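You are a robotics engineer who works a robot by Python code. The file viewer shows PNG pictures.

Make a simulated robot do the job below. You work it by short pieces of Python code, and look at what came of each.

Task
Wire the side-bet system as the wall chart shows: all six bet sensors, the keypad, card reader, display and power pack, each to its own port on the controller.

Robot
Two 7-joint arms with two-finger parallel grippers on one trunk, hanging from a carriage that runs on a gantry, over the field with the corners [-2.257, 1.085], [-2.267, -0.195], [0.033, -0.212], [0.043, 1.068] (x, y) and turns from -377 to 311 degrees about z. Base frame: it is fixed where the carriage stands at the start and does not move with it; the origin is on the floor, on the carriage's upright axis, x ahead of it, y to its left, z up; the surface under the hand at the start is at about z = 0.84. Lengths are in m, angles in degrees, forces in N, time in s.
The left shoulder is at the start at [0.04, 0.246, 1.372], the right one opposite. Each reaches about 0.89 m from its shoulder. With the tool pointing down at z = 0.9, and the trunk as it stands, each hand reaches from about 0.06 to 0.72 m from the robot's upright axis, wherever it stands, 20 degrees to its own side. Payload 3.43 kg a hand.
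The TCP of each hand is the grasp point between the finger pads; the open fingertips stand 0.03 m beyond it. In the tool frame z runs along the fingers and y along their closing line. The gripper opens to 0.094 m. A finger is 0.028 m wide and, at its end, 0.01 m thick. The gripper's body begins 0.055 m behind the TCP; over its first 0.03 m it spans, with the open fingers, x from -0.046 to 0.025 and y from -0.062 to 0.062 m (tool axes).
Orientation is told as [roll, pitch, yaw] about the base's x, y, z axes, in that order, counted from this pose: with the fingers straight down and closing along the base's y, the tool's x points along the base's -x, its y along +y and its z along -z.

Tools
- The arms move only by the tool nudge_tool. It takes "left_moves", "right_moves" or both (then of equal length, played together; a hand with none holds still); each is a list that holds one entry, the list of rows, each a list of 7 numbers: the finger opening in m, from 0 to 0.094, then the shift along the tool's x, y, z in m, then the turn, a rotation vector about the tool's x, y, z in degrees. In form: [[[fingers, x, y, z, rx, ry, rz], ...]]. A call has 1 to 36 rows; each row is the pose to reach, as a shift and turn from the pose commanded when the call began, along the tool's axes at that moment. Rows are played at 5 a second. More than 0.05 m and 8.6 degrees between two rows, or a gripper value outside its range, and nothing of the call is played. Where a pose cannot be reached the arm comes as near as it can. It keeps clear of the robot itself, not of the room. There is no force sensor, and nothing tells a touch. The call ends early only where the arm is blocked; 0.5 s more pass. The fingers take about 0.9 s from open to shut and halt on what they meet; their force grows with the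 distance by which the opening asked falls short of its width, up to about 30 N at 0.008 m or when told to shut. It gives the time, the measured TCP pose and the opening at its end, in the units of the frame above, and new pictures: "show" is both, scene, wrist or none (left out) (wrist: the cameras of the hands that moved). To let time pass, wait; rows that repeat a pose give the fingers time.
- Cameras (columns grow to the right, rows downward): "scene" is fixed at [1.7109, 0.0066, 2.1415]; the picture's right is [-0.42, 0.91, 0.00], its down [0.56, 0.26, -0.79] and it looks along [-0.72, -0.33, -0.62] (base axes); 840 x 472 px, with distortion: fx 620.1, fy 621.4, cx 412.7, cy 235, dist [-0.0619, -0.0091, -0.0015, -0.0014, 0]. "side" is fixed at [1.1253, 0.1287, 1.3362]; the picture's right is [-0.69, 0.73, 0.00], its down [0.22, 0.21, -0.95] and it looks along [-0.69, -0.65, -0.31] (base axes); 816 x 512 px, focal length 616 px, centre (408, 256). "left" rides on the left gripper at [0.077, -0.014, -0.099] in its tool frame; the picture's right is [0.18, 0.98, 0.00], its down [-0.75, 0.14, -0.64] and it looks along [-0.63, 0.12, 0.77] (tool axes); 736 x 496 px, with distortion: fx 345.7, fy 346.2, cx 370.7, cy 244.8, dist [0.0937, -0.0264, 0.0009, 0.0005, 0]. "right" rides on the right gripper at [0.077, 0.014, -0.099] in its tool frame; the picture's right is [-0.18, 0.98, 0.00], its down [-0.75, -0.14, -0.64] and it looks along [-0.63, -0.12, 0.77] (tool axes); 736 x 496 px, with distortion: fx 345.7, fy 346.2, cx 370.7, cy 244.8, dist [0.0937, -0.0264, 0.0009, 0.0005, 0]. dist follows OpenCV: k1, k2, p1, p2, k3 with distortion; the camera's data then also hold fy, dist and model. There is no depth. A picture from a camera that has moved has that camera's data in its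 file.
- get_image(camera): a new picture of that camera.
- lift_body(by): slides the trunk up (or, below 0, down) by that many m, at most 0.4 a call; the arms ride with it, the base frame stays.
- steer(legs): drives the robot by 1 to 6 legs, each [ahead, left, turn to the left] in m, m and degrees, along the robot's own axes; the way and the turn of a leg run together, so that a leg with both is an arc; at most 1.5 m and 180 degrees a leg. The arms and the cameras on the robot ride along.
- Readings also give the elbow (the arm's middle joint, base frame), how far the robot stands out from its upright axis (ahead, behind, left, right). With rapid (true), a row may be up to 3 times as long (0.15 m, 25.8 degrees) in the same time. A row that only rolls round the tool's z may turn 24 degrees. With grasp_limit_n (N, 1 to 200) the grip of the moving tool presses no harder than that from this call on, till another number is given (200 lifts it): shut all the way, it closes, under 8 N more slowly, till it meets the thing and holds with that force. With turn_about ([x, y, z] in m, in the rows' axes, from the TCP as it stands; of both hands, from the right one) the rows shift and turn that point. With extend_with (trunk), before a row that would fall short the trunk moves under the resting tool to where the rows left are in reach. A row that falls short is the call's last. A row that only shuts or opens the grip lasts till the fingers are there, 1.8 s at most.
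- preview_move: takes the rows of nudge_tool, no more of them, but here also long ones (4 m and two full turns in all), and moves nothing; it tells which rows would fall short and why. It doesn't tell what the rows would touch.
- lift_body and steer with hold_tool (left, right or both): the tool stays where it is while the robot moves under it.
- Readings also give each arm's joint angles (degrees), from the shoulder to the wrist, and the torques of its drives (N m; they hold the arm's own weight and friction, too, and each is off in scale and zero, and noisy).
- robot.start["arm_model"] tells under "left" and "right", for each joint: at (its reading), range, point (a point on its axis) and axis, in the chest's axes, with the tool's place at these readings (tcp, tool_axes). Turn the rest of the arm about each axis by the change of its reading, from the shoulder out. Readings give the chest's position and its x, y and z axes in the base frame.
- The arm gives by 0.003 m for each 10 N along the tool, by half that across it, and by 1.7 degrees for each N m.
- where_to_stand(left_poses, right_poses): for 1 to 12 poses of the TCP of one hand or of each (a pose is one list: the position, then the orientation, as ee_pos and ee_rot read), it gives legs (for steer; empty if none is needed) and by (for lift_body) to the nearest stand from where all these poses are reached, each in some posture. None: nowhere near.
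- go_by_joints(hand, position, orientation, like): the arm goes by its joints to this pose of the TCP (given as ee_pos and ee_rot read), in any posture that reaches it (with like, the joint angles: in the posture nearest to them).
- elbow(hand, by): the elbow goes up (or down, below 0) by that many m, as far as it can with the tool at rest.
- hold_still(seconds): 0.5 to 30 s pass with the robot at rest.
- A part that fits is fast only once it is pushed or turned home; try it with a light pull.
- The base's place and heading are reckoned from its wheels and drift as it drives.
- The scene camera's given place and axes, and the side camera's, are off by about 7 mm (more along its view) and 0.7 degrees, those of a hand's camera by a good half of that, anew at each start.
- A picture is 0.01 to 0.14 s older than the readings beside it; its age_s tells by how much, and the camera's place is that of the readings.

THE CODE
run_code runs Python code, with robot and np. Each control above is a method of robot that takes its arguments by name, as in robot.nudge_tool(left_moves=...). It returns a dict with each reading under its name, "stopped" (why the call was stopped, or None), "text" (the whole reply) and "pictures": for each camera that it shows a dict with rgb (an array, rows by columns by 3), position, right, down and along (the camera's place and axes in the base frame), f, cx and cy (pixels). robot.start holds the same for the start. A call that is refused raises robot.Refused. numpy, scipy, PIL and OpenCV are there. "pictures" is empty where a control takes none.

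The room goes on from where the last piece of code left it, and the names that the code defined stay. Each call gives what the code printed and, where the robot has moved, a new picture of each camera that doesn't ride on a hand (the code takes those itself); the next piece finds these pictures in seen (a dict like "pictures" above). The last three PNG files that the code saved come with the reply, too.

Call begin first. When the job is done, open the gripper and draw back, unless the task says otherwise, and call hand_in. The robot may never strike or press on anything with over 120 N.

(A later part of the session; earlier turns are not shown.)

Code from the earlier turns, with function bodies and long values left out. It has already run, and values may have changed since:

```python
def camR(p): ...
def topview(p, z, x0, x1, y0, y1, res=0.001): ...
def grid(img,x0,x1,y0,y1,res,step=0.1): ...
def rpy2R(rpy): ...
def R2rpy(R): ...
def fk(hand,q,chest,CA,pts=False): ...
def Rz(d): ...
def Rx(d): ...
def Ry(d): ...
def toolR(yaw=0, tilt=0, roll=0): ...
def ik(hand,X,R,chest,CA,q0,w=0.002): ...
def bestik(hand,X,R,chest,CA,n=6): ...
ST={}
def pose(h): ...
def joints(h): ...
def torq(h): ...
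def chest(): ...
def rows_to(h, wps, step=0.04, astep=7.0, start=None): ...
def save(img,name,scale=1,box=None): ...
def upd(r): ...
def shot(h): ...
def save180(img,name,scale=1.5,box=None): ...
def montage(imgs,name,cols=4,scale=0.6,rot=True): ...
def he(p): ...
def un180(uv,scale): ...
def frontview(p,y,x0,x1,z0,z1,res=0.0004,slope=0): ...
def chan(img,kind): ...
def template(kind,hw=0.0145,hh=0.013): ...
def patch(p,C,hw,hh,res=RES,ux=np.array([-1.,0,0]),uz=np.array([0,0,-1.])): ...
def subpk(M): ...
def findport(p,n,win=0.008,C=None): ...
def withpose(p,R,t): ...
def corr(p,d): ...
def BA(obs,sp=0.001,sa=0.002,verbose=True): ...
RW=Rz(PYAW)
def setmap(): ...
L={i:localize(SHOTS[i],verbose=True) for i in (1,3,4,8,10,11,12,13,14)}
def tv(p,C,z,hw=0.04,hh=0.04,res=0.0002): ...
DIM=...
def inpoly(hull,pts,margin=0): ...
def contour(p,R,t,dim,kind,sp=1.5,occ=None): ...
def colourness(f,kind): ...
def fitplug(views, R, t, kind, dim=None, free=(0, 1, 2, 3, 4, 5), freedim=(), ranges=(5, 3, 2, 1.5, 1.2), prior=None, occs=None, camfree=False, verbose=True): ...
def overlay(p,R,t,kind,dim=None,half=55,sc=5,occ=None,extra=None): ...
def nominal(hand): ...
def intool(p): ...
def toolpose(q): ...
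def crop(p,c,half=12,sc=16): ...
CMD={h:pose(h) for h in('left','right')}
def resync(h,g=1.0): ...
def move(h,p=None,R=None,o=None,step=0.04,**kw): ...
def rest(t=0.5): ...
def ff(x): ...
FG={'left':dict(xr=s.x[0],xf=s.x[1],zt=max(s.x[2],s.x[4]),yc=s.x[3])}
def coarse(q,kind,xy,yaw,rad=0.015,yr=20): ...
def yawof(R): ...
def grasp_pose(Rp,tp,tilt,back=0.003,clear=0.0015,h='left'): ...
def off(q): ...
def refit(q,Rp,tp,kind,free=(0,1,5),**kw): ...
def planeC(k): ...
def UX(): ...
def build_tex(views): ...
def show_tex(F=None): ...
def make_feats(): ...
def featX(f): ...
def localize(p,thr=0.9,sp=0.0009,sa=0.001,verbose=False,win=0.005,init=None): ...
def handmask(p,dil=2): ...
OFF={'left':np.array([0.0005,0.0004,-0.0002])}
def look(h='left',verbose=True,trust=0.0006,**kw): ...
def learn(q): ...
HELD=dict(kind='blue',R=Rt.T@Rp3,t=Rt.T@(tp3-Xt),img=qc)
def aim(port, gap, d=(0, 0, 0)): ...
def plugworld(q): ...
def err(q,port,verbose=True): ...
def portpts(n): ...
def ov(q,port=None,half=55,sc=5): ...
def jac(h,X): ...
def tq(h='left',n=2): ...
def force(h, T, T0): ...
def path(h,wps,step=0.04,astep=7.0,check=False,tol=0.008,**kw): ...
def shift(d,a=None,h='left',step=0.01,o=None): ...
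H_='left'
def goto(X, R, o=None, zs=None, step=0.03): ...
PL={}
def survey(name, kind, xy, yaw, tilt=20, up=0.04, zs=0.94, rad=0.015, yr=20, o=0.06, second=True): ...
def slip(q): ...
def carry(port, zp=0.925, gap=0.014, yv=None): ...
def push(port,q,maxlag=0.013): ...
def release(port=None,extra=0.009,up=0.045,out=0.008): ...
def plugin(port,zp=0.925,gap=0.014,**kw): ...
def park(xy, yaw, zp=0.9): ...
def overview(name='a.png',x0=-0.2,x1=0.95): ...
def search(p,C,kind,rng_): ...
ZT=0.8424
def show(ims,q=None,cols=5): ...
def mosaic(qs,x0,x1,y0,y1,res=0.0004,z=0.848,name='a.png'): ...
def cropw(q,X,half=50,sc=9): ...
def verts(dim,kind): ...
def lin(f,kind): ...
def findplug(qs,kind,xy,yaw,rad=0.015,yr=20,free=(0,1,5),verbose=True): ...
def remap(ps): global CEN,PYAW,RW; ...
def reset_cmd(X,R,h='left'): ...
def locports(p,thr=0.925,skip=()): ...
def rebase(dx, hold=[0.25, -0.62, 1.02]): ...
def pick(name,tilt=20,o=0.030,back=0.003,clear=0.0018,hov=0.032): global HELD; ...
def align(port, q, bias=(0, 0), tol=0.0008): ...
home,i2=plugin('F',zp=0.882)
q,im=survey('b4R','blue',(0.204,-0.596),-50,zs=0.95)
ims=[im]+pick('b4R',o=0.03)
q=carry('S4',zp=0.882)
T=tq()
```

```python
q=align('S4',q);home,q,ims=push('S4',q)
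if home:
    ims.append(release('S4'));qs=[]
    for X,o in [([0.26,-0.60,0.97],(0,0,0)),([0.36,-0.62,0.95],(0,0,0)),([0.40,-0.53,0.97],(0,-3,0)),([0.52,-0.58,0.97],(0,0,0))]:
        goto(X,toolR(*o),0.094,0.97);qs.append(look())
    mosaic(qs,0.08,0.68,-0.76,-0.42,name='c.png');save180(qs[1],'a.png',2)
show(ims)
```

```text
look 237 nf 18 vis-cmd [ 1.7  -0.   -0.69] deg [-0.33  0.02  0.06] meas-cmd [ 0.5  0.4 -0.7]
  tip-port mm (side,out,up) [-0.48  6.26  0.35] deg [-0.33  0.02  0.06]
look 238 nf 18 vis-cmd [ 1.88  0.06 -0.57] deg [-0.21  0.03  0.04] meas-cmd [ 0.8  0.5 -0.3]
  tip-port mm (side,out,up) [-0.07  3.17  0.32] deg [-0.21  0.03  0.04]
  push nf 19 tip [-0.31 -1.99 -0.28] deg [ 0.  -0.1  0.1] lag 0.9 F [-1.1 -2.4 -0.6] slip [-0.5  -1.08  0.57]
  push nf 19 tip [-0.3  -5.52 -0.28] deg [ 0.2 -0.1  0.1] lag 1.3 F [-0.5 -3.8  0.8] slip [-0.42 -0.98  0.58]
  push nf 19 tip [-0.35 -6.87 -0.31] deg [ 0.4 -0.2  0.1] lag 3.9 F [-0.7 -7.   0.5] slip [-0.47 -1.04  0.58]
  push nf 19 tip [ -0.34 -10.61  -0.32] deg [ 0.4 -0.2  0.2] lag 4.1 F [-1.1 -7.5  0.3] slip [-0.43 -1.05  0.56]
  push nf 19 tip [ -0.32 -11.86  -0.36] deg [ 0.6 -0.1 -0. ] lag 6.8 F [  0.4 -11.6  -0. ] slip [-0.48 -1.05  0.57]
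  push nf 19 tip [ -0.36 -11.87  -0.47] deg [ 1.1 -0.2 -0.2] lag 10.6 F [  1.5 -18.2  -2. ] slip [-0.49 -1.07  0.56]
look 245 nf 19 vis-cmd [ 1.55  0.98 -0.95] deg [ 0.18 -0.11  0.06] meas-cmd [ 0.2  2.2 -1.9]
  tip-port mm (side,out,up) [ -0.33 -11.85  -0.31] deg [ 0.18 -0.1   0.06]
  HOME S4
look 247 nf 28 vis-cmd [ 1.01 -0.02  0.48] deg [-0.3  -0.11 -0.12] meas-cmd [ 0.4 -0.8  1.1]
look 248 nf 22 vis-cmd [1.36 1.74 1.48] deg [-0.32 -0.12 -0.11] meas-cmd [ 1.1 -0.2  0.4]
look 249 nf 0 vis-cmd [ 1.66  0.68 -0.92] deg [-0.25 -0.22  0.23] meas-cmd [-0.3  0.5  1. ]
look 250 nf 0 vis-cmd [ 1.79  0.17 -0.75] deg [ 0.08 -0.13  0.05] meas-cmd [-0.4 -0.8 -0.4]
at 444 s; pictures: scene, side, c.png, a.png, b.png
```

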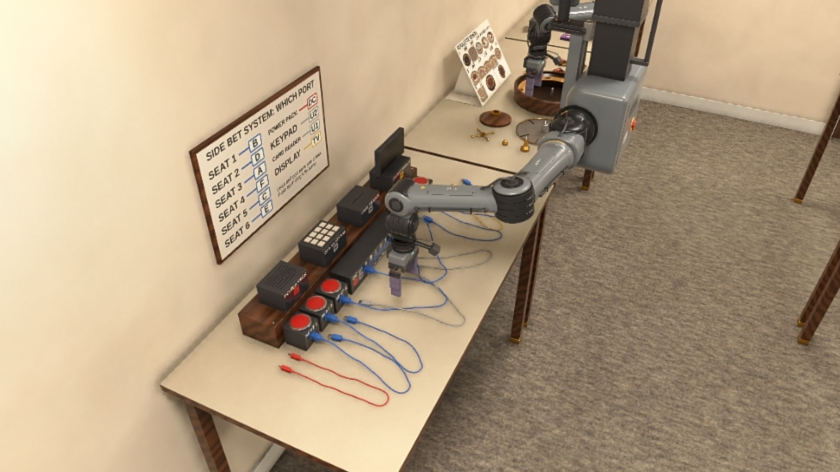

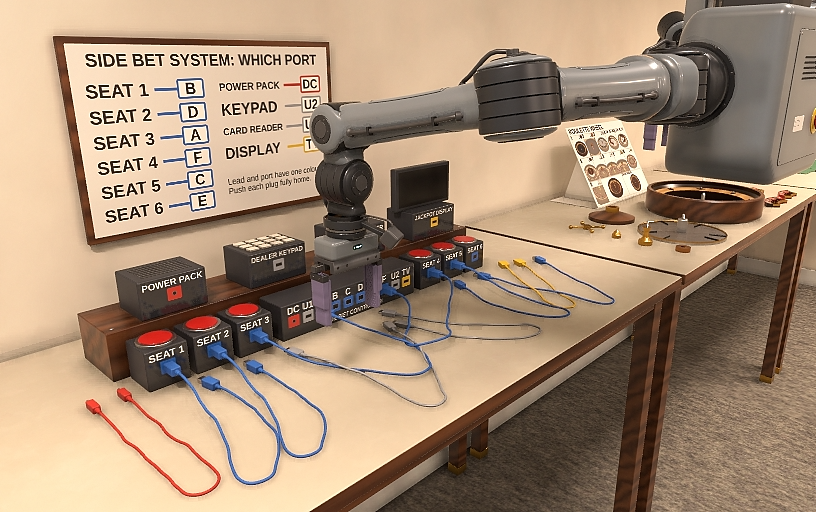

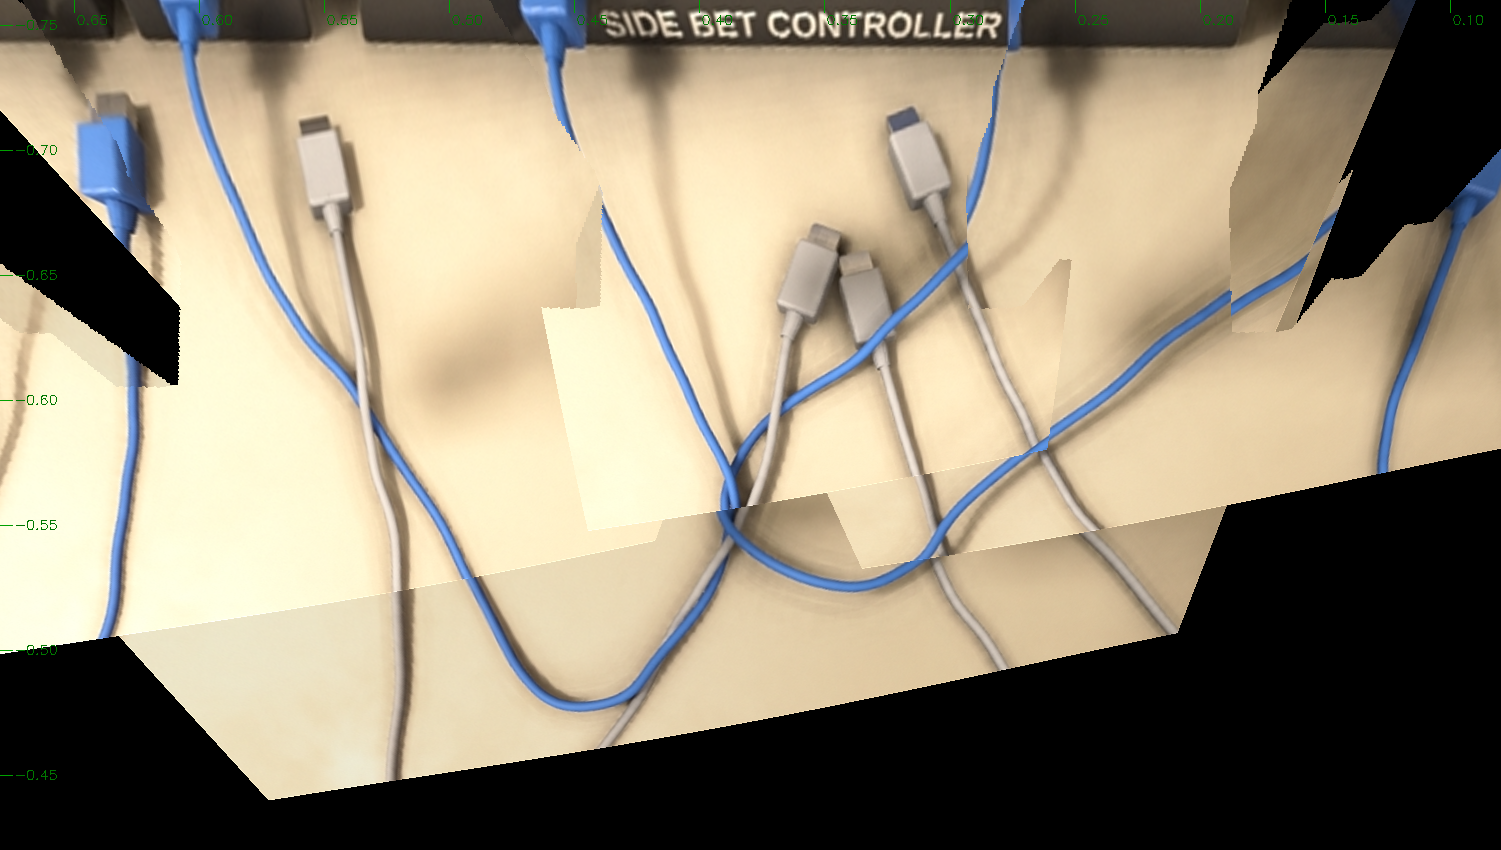

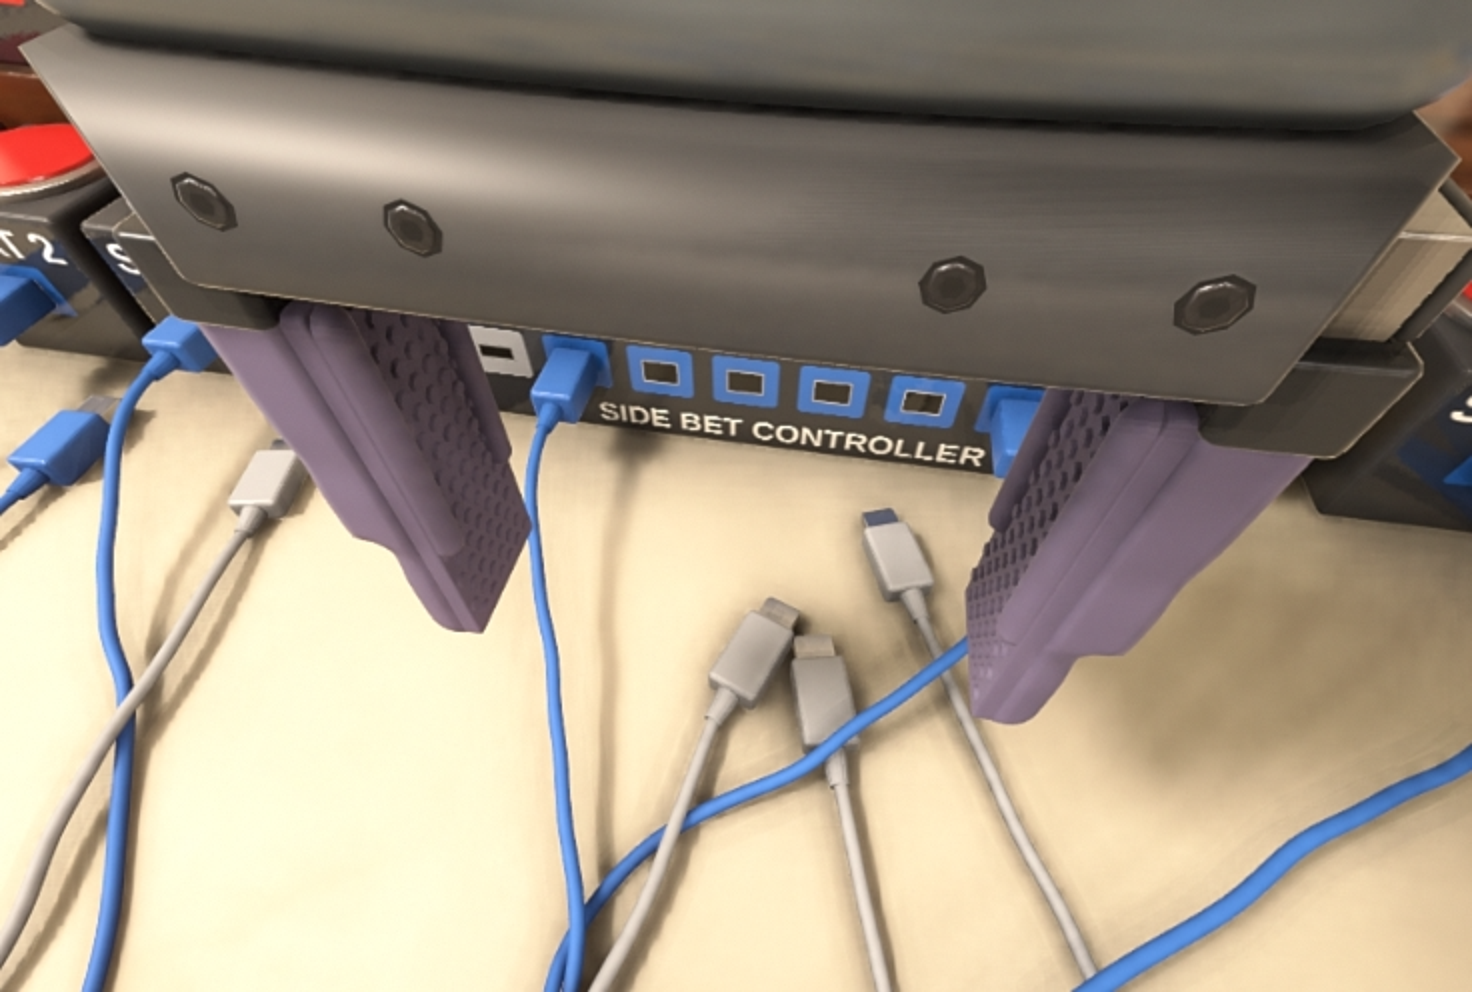

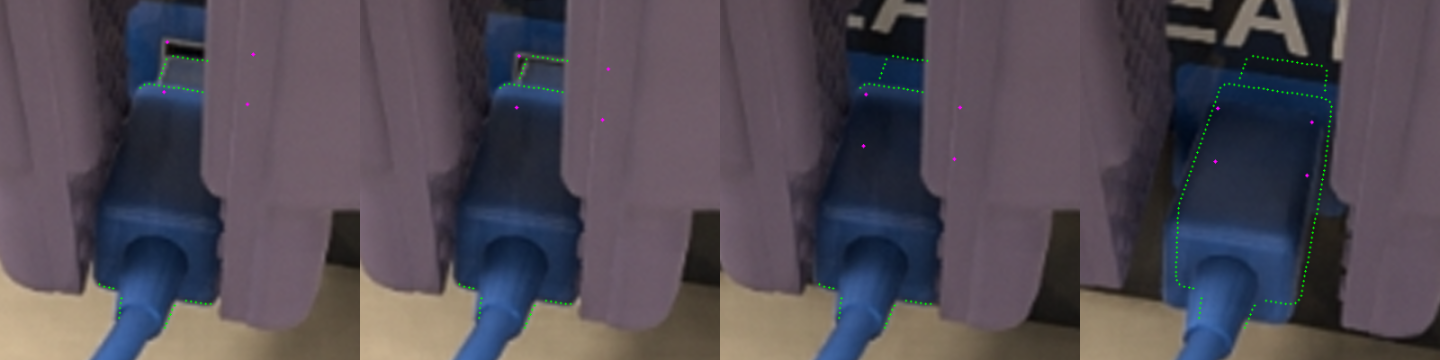

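```python
def push(port,q,maxlag=0.013):
    Lt=DIM[HELD['kind']][5];T0=tq(H_,1);o0=RW.T@off(q);ims=[ov(q,port,sc=4)];e,a=err(q,port,False);last=e[1];home=False
    for k in range(12):
        r=shift([0,-0.004 if k else -0.003-max(e[1],0),0],step=0.004);T=tq(H_,1);q=look(verbose=False);e,a=err(q,port,False);lag=(RW.T@off(q)-o0)[1];F=force(H_,T,T0)
        print('  push nf',q['nf'],'tip',(e*1000).round(2),'deg',a.round(1),'lag %.1f'%(lag*1000),'F',F.round(1),'slip',slip(q))
        if k==0: ims.append(ov(q,port,sc=4))
        if -e[1]>Lt-0.0017 and abs(e[1]-last)<0.0005 and lag>0.006: home=True;break
        if r.get('bad') or lag>maxlag or np.linalg.norm(F)>28 or (-e[1]<0.0015 and lag>0.0045): break
        last=e[1]
    ims.append(ov(q,port,sc=4))
    shift([0,max(lag+0.0007,0),0],step=0.004);rest();q=look();err(q,port)
    print('  HOME' if home else '  NOT HOME',port)
    return home,q,ims
goto([0.345,-0.665,0.92],toolR(0,5),0.094,0.95);q=look();learn(q)
Ra,ta,_=findplug([q],'grey',(0.355,-0.647),-22,rad=0.006);Rb,tb,_=findplug([q],'grey',(0.334,-0.637),12,rad=0.006);Rc_,tc_,_=findplug([q],'grey',(0.312,-0.694),15,rad=0.008)
def outline(R,t,kind):
    W,H,Lb,w,h,Lt=DIM[kind][:6]
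    return np.array([[w/2,-Lt],[-w/2,-Lt],[-w/2,0],[-W/2,0],[-W/2,Lb],[W/2,Lb],[W/2,0],[w/2,0]])@R[:2,:2].T+t[:2]
print(outline(Ra,ta,'grey').T,outline(Rb,tb,'grey').T,outline(Rc_,tc_,'grey').T,sep='\n')
mosaic([q],0.25,0.45,-0.745,-0.58,0.0002,z=0.851,name='a.png')
show([overlay(q,Ra,ta,'grey',sc=4),overlay(q,Rb,tb,'grey',sc=4),overlay(q,Rc_,tc_,'grey',sc=4)])
```

```text
look 251 nf 28 vis-cmd [ 1.14  1.72 -1.47] deg [0.29 0.22 0.29] meas-cmd [ 1.9 -0.  -0.4]
grey t [ 352.7897 -660.4791  847.2   ] pitch,roll,yaw [  0.     0.   -20.19] inl 0.51 n 178 
grey t [ 336.9083 -649.772   847.2   ] pitch,roll,yaw [ 0.    0.   15.08] inl 0.40 n 199 
grey t [ 317.1011 -707.0363  847.2   ] pitch,roll,yaw [ 0.    0.   20.92] inl 0.51 n 132 
[[ 0.3553  0.344   0.3472  0.3452  0.3547  0.3699  0.3604  0.3584]
 [-0.6711 -0.667  -0.6584 -0.6577 -0.6319 -0.6375 -0.6633 -0.6626]]
[[ 0.3451  0.3335  0.3311  0.3291  0.3219  0.3376  0.3447  0.3427]
 [-0.657  -0.6602 -0.6513 -0.6519 -0.6253 -0.6211 -0.6477 -0.6482]]
[[ 0.326   0.3148  0.3115  0.3095  0.2997  0.3148  0.3247  0.3227]
 [-0.7134 -0.7177 -0.7092 -0.7099 -0.6842 -0.6785 -0.7041 -0.7049]]
at 447 s; pictures: scene, side, a.png, b.png
```

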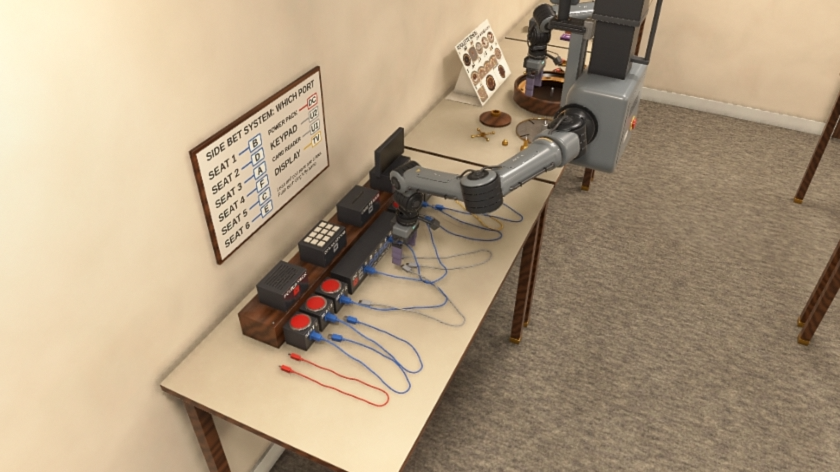

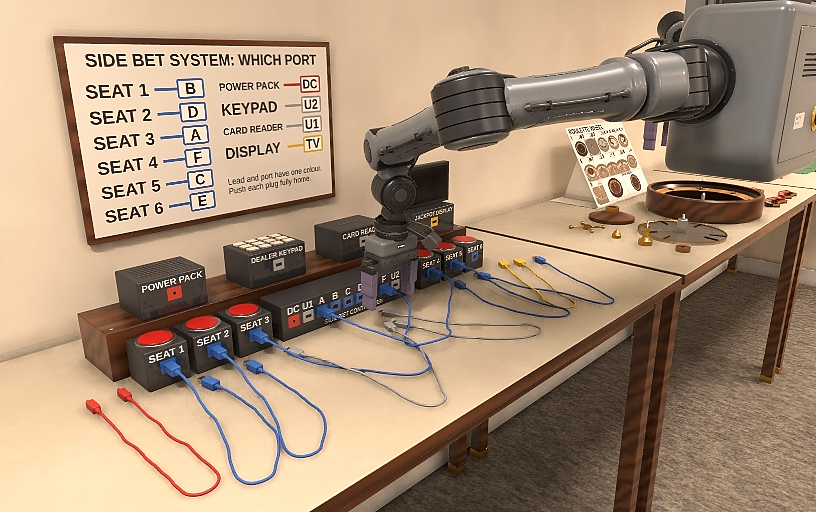

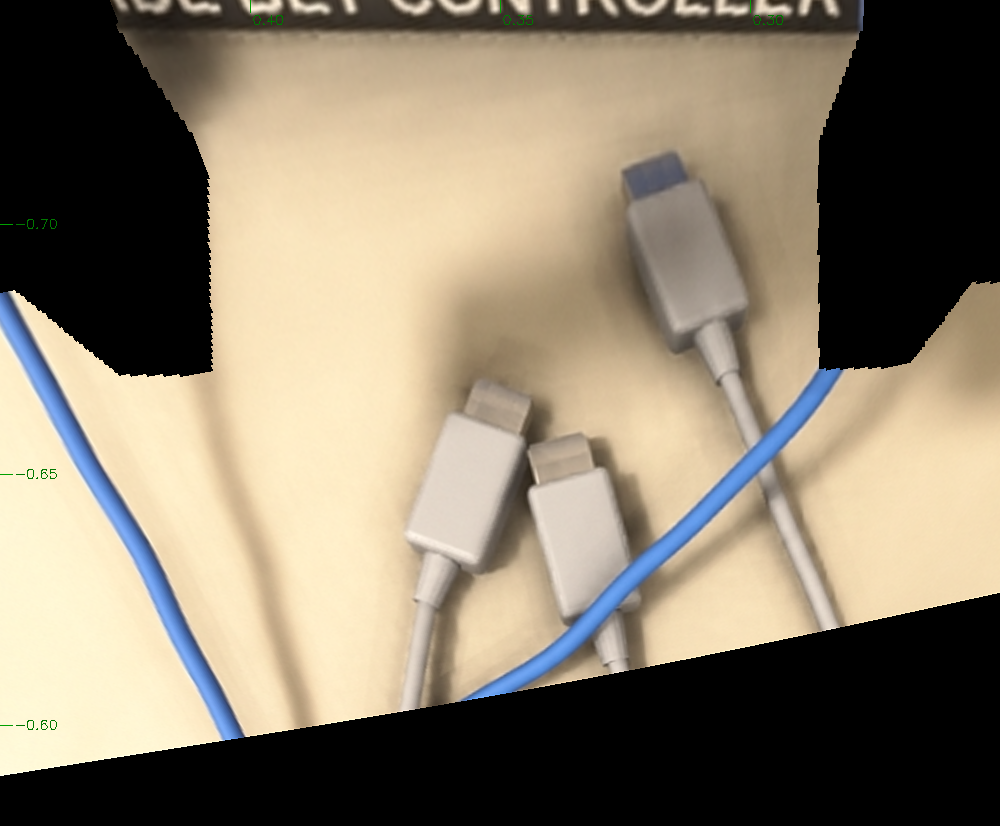

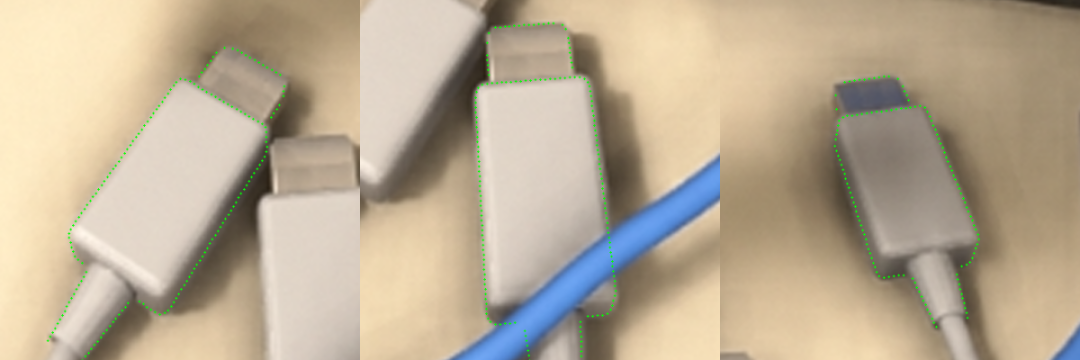

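```python
def pad_pose(xy,yaw,tilt,clear=0.0015,z=None):
    # xy: where the middle between the pads' rear tip corners goes
    g=FG[H_];R=toolR(yaw,tilt);Fr=R@np.array([g['xr'],g['yc'],g['zt']])
    return np.r_[xy,ZT+clear if z is None else z]-Fr,R
X,R=pad_pose((0.354,-0.6622),0,5)
path(H_,[(X-OFF[H_]+[0,0,0.035],R,0.029,0.02),(X-OFF[H_]+[0,0,0.035],R,0.029),(X-OFF[H_]+[0,0,0.014],R,0.029,0.01)]);rest();q=look();learn(q)
move(H_,X-OFF[H_],R,step=0.006);rest();q1=look()
if pose(H_)[0][2]-CMD[H_][0][2]<0.003:
    move(H_,o=0.0);rest();q2=look();print(ST['left_opening'])
    montage([q['rgb'][60:300,230:520],q1['rgb'][60:300,230:520],q2['rgb'][60:300,230:520]],'a.png',3,2)
```

```text
look 252 nf 5 vis-cmd [ 0.54  1.67 -1.65] deg [-0.05  0.04 -0.11] meas-cmd [-0.2  0.9 -1.9]
look 253 nf 2 vis-cmd [ 0.64  1.24 -1.27] deg [-0.12 -0.07 -0.21] meas-cmd [ 0.2  0.4 -1.3]
look 254 nf 0 vis-cmd [ 0.31  1.12 -1.2 ] deg [-0.07  0.07  0.04] meas-cmd [ 0.4  0.3 -1.8]
0.0109
at 452 s; pictures: scene, side, a.png
```

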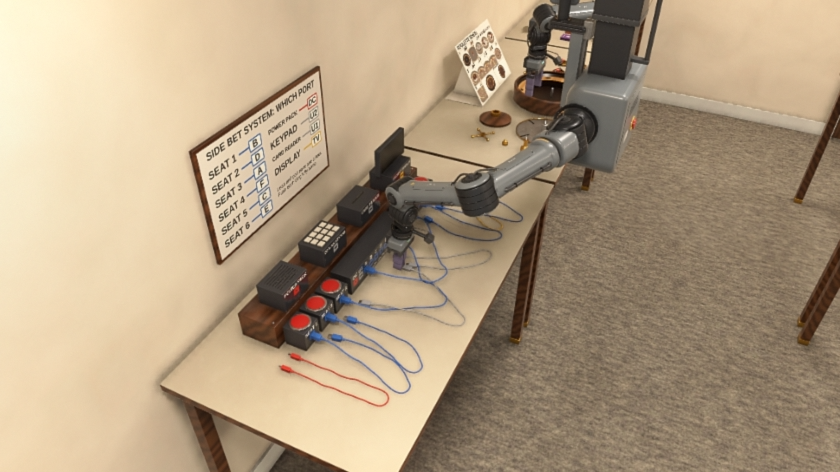

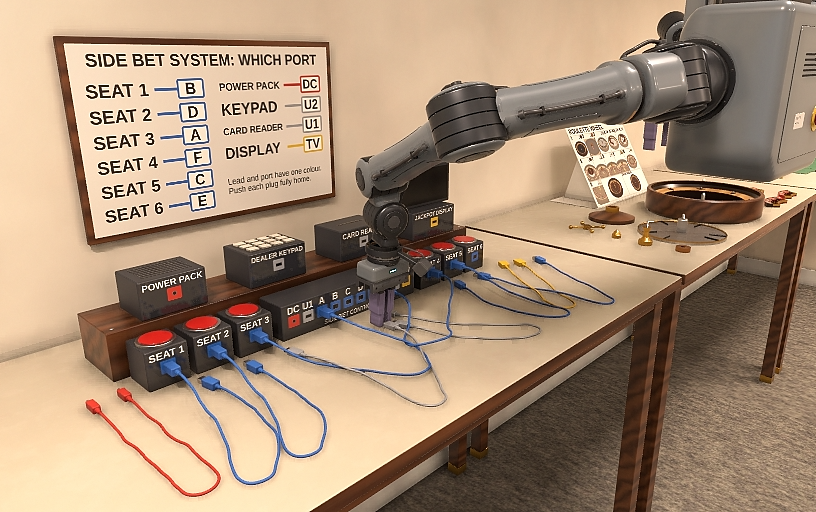

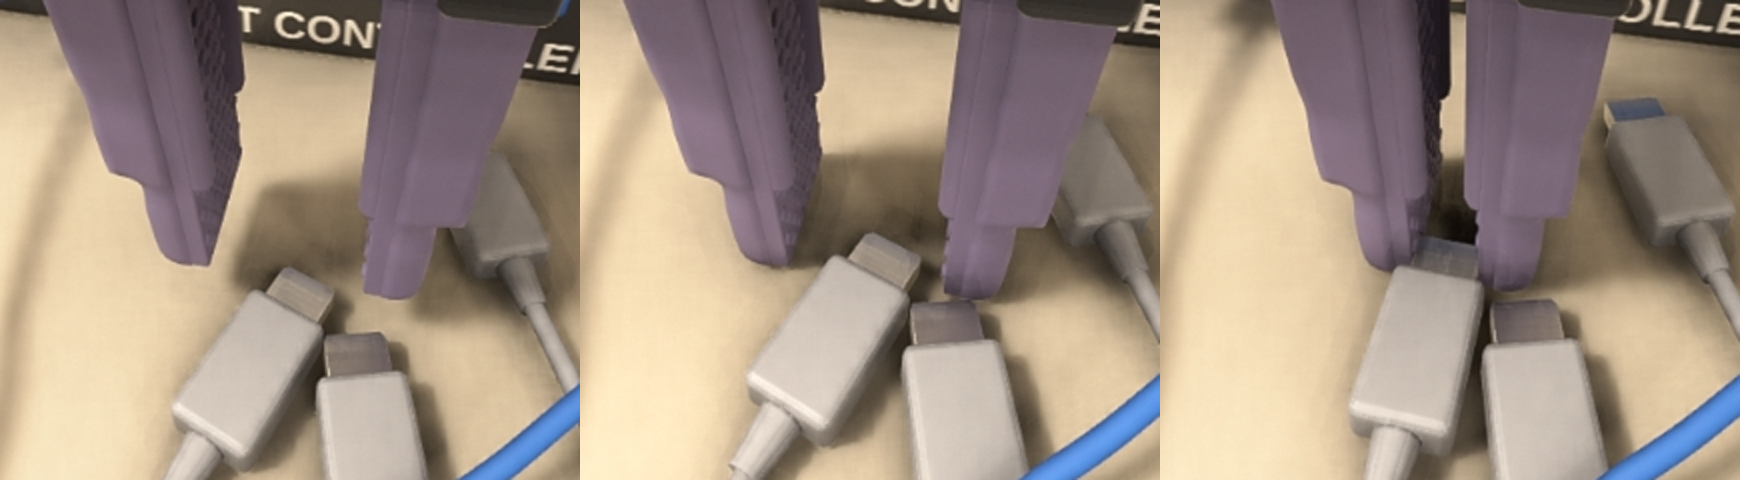

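```python
p0=CMD[H_][0].copy()
path(H_,[(p0+[0.008,-0.002,0.001],None,None,0.005),(p0+[0.036,-0.028,0.001],None,None,0.008),(p0+[0.036,-0.028,0.0],None,None)]);rest()
move(H_,o=0.024);rest();move(H_,CMD[H_][0]+[0,0,0.04],step=0.012)
q,im=survey('g2L','grey',(0.3333,-0.6365),15,tilt=5,zs=None,up=0.035,rad=0.005,o=0.05)
print(outline(PL['g2L']['R'],PL['g2L']['t'],'grey').T)
show([im],q)
```

```text
look 255 nf 8 vis-cmd [ 1.89  0.38 -0.91] deg [-0.05 -0.13  0.25] meas-cmd [ 1.5 -1.3 -0.4]
grey t [ 336.7741 -650.0625  847.2   ] pitch,roll,yaw [ 0.    0.   15.33] inl 0.50 n 157 
grey t [ 336.9442 -650.4855  846.4772] pitch,roll,yaw [-0.71  1.46 15.27] inl 0.51 n 158 
[[ 0.345   0.3334  0.331   0.329   0.3217  0.3373  0.3446  0.3426]
 [-0.6573 -0.6605 -0.6516 -0.6522 -0.6257 -0.6214 -0.6479 -0.6485]]
at 458 s; pictures: scene, side, b.png, a.png
```

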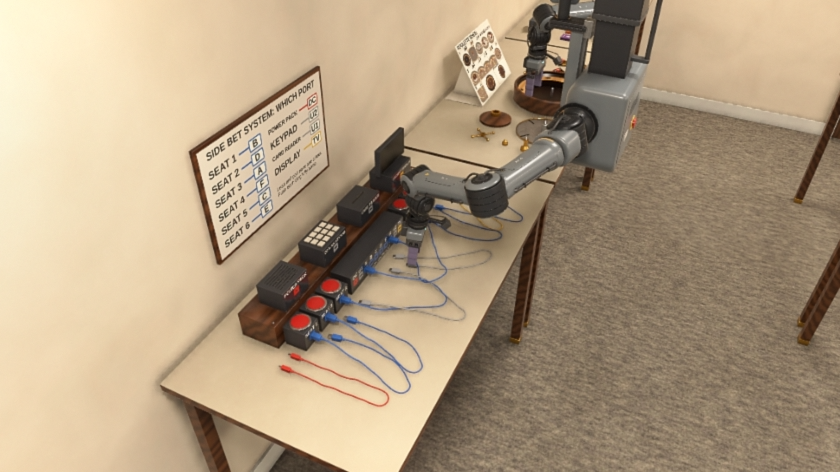

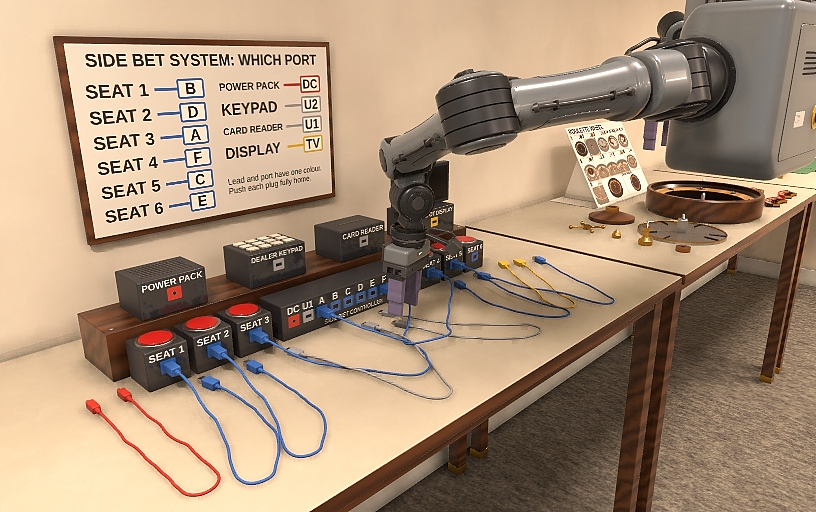

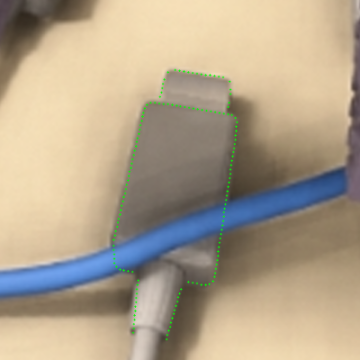

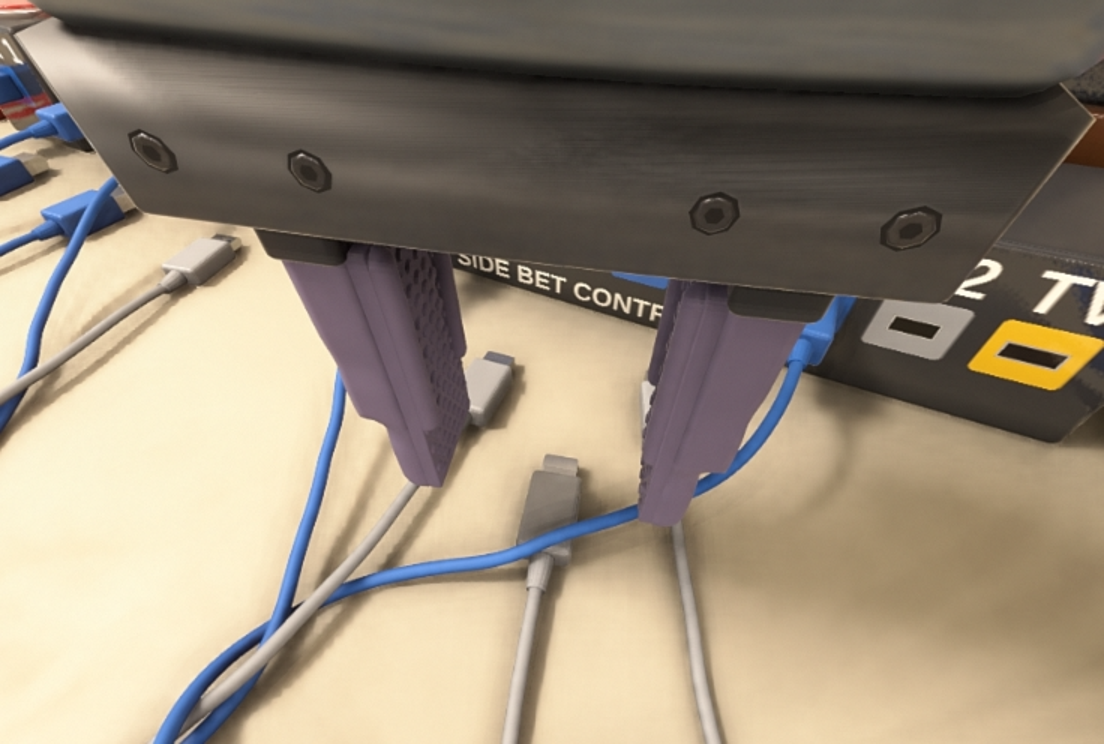

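```python
P_=PL['g2L'];c=(P_['t']+P_['R']@np.array([0,0.009,0]))[:2]
X,R=pad_pose(c,yawof(P_['R']),5)
path(H_,[(X-OFF[H_]+[0,0,0.035],R,0.024,0.02),(X-OFF[H_]+[0,0,0.035],R,0.024),(X-OFF[H_]+[0,0,0.014],R,0.024,0.01)]);rest();q=look();learn(q)
move(H_,X-OFF[H_],R,step=0.006);rest();q1=look()
assert pose(H_)[0][2]-CMD[H_][0][2]<0.003
move(H_,o=0.0);rest();q2=look();print(ST['left_opening'])
X,R=pad_pose(c+[0.016,-0.050],8,5)
move(H_,X-OFF[H_]+[0,0,0.0005],R,step=0.008);rest();q3=look()
move(H_,o=0.024);rest();move(H_,CMD[H_][0]+[0,0.003,0.04],step=0.012)
q,im=survey('g1R','grey',(0.39,-0.673),-3,tilt=15,zs=None,up=0.035,rad=0.012,o=0.06)
montage([x['rgb'][60:300,230:520] for x in (q1,q2,q3)],'c.png',3,2)
show([im],q)
```

```text
look 256 nf 2 vis-cmd [ 1.83  0.99 -1.52] deg [-0.11 -0.24 -0.12] meas-cmd [-0.   0.6 -1.9]
look 257 nf 0 vis-cmd [ 1.04 -0.22 -0.71] deg [-0.02 -0.26 -0.17] meas-cmd [-0.8  0.4 -0.1]
look 258 nf 0 vis-cmd [ 1.05 -0.22 -0.7 ] deg [-0.02 -0.27 -0.18] meas-cmd [-0.8  0.4 -0.1]
0.0162
look 259 nf 4 vis-cmd [ 0.03 -0.04 -0.38] deg [ 0.1   0.17 -0.09] meas-cmd [-0.5 -1.5 -0. ]
look 260 nf 25 vis-cmd [-0.18  1.62 -0.78] deg [-0.15 -0.01  0.14] meas-cmd [-0.7  0.5 -0.9]
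grey t [ 382.2879 -687.7588  847.2   ] pitch,roll,yaw [0.   0.   5.67] inl 0.40 n 149 
grey t [ 382.5608 -682.4689  852.4305] pitch,roll,yaw [ 6.01 -0.73  5.28] inl 0.80 n 147
at 470 s; pictures: scene, side, c.png, b.png, a.png
```

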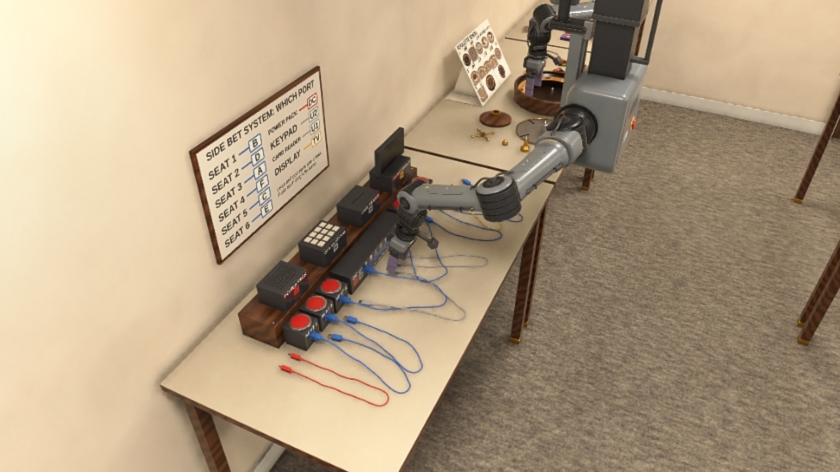

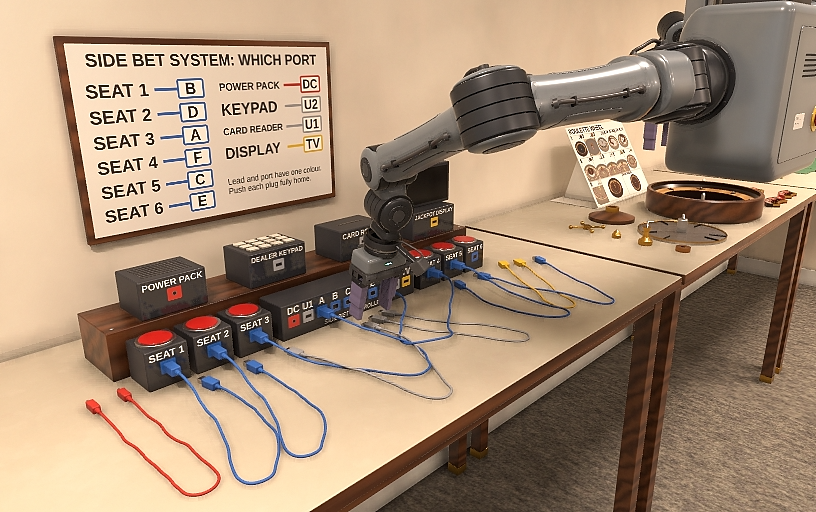

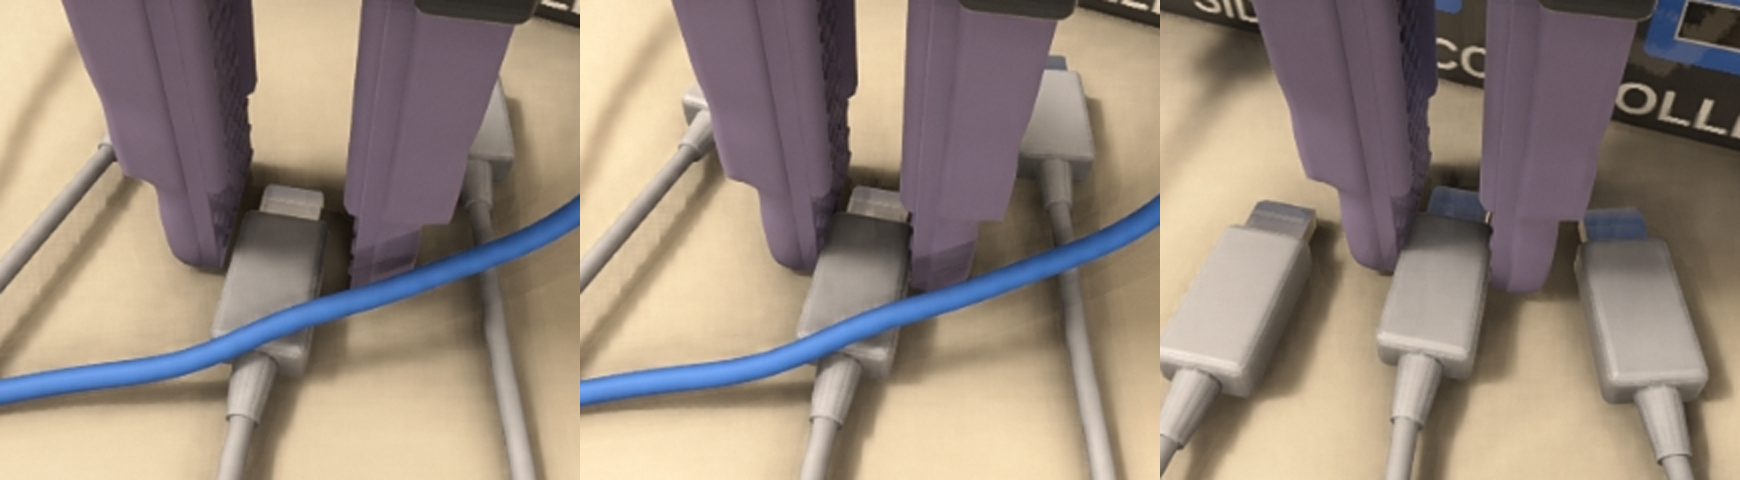

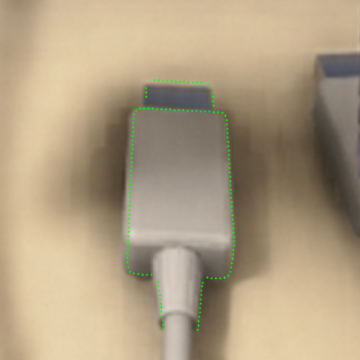

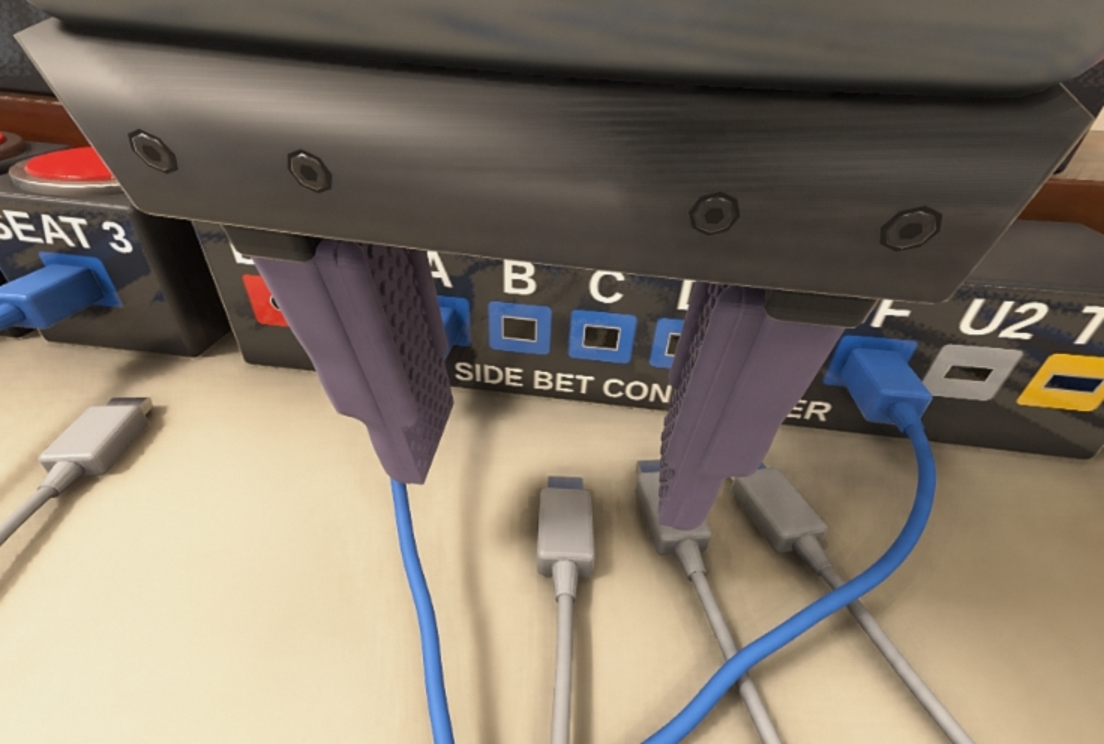

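```python
def multiview(name,views=((-50,25),(35,20)),up=0.055):
    P_=PL[name];kind=P_['kind'];c=P_['t']+P_['R']@np.array([0,0.012,0]);qs=[P_['q']]
    for yw,tl in views:
        R=toolR(yw,tl);X=np.r_[c[:2],0.85+up+0.012]+Rz(yw)@np.array([0,0.004,0])
        goto(X,R,0.07);qs.append(look())
    oc=[handmask(q) for q in qs];best=None
    for pit in(0,5):
        R,t,_,info=fitplug(qs,Rz(yawof(P_['R']))@Rx(pit),P_['t'],kind,ranges=(4,2.5,1.5,1.2),occs=oc)
        if best is None or info['inl']>best[2]['inl']: best=(R,t,info)
    R,t,info=best;print('sd',info['sd'][:3]*1000,np.degrees(info['sd'][3:]))
    return R,t,qs,[overlay(q,R,t,kind,occ=handmask(q),sc=5) for q in qs]
Rm,tm,qs,ims=multiview('g1R')
montage(ims,'b.png',3,1)
```

```text
look 261 nf 31 vis-cmd [-1.98  0.93 -0.61] deg [-0.03  0.28 -0.05] meas-cmd [ 0.8 -0.3 -0.5]
look 262 nf 27 vis-cmd [ 1.94  0.82 -1.13] deg [ 0.03 -0.13  0.1 ] meas-cmd [ 0.3 -0.9 -2.3]
grey t [ 382.4198 -687.2382  847.1258] pitch,roll,yaw [3.24 0.92 5.37] inl 0.50 n 487 
grey t [ 382.4162 -687.2482  847.1153] pitch,roll,yaw [3.23 0.85 5.38] inl 0.50 n 487 
sd [0.0342 0.0436 0.0471] [0.1071 0.4989 0.0899]
at 475 s; pictures: scene, side, b.png
```

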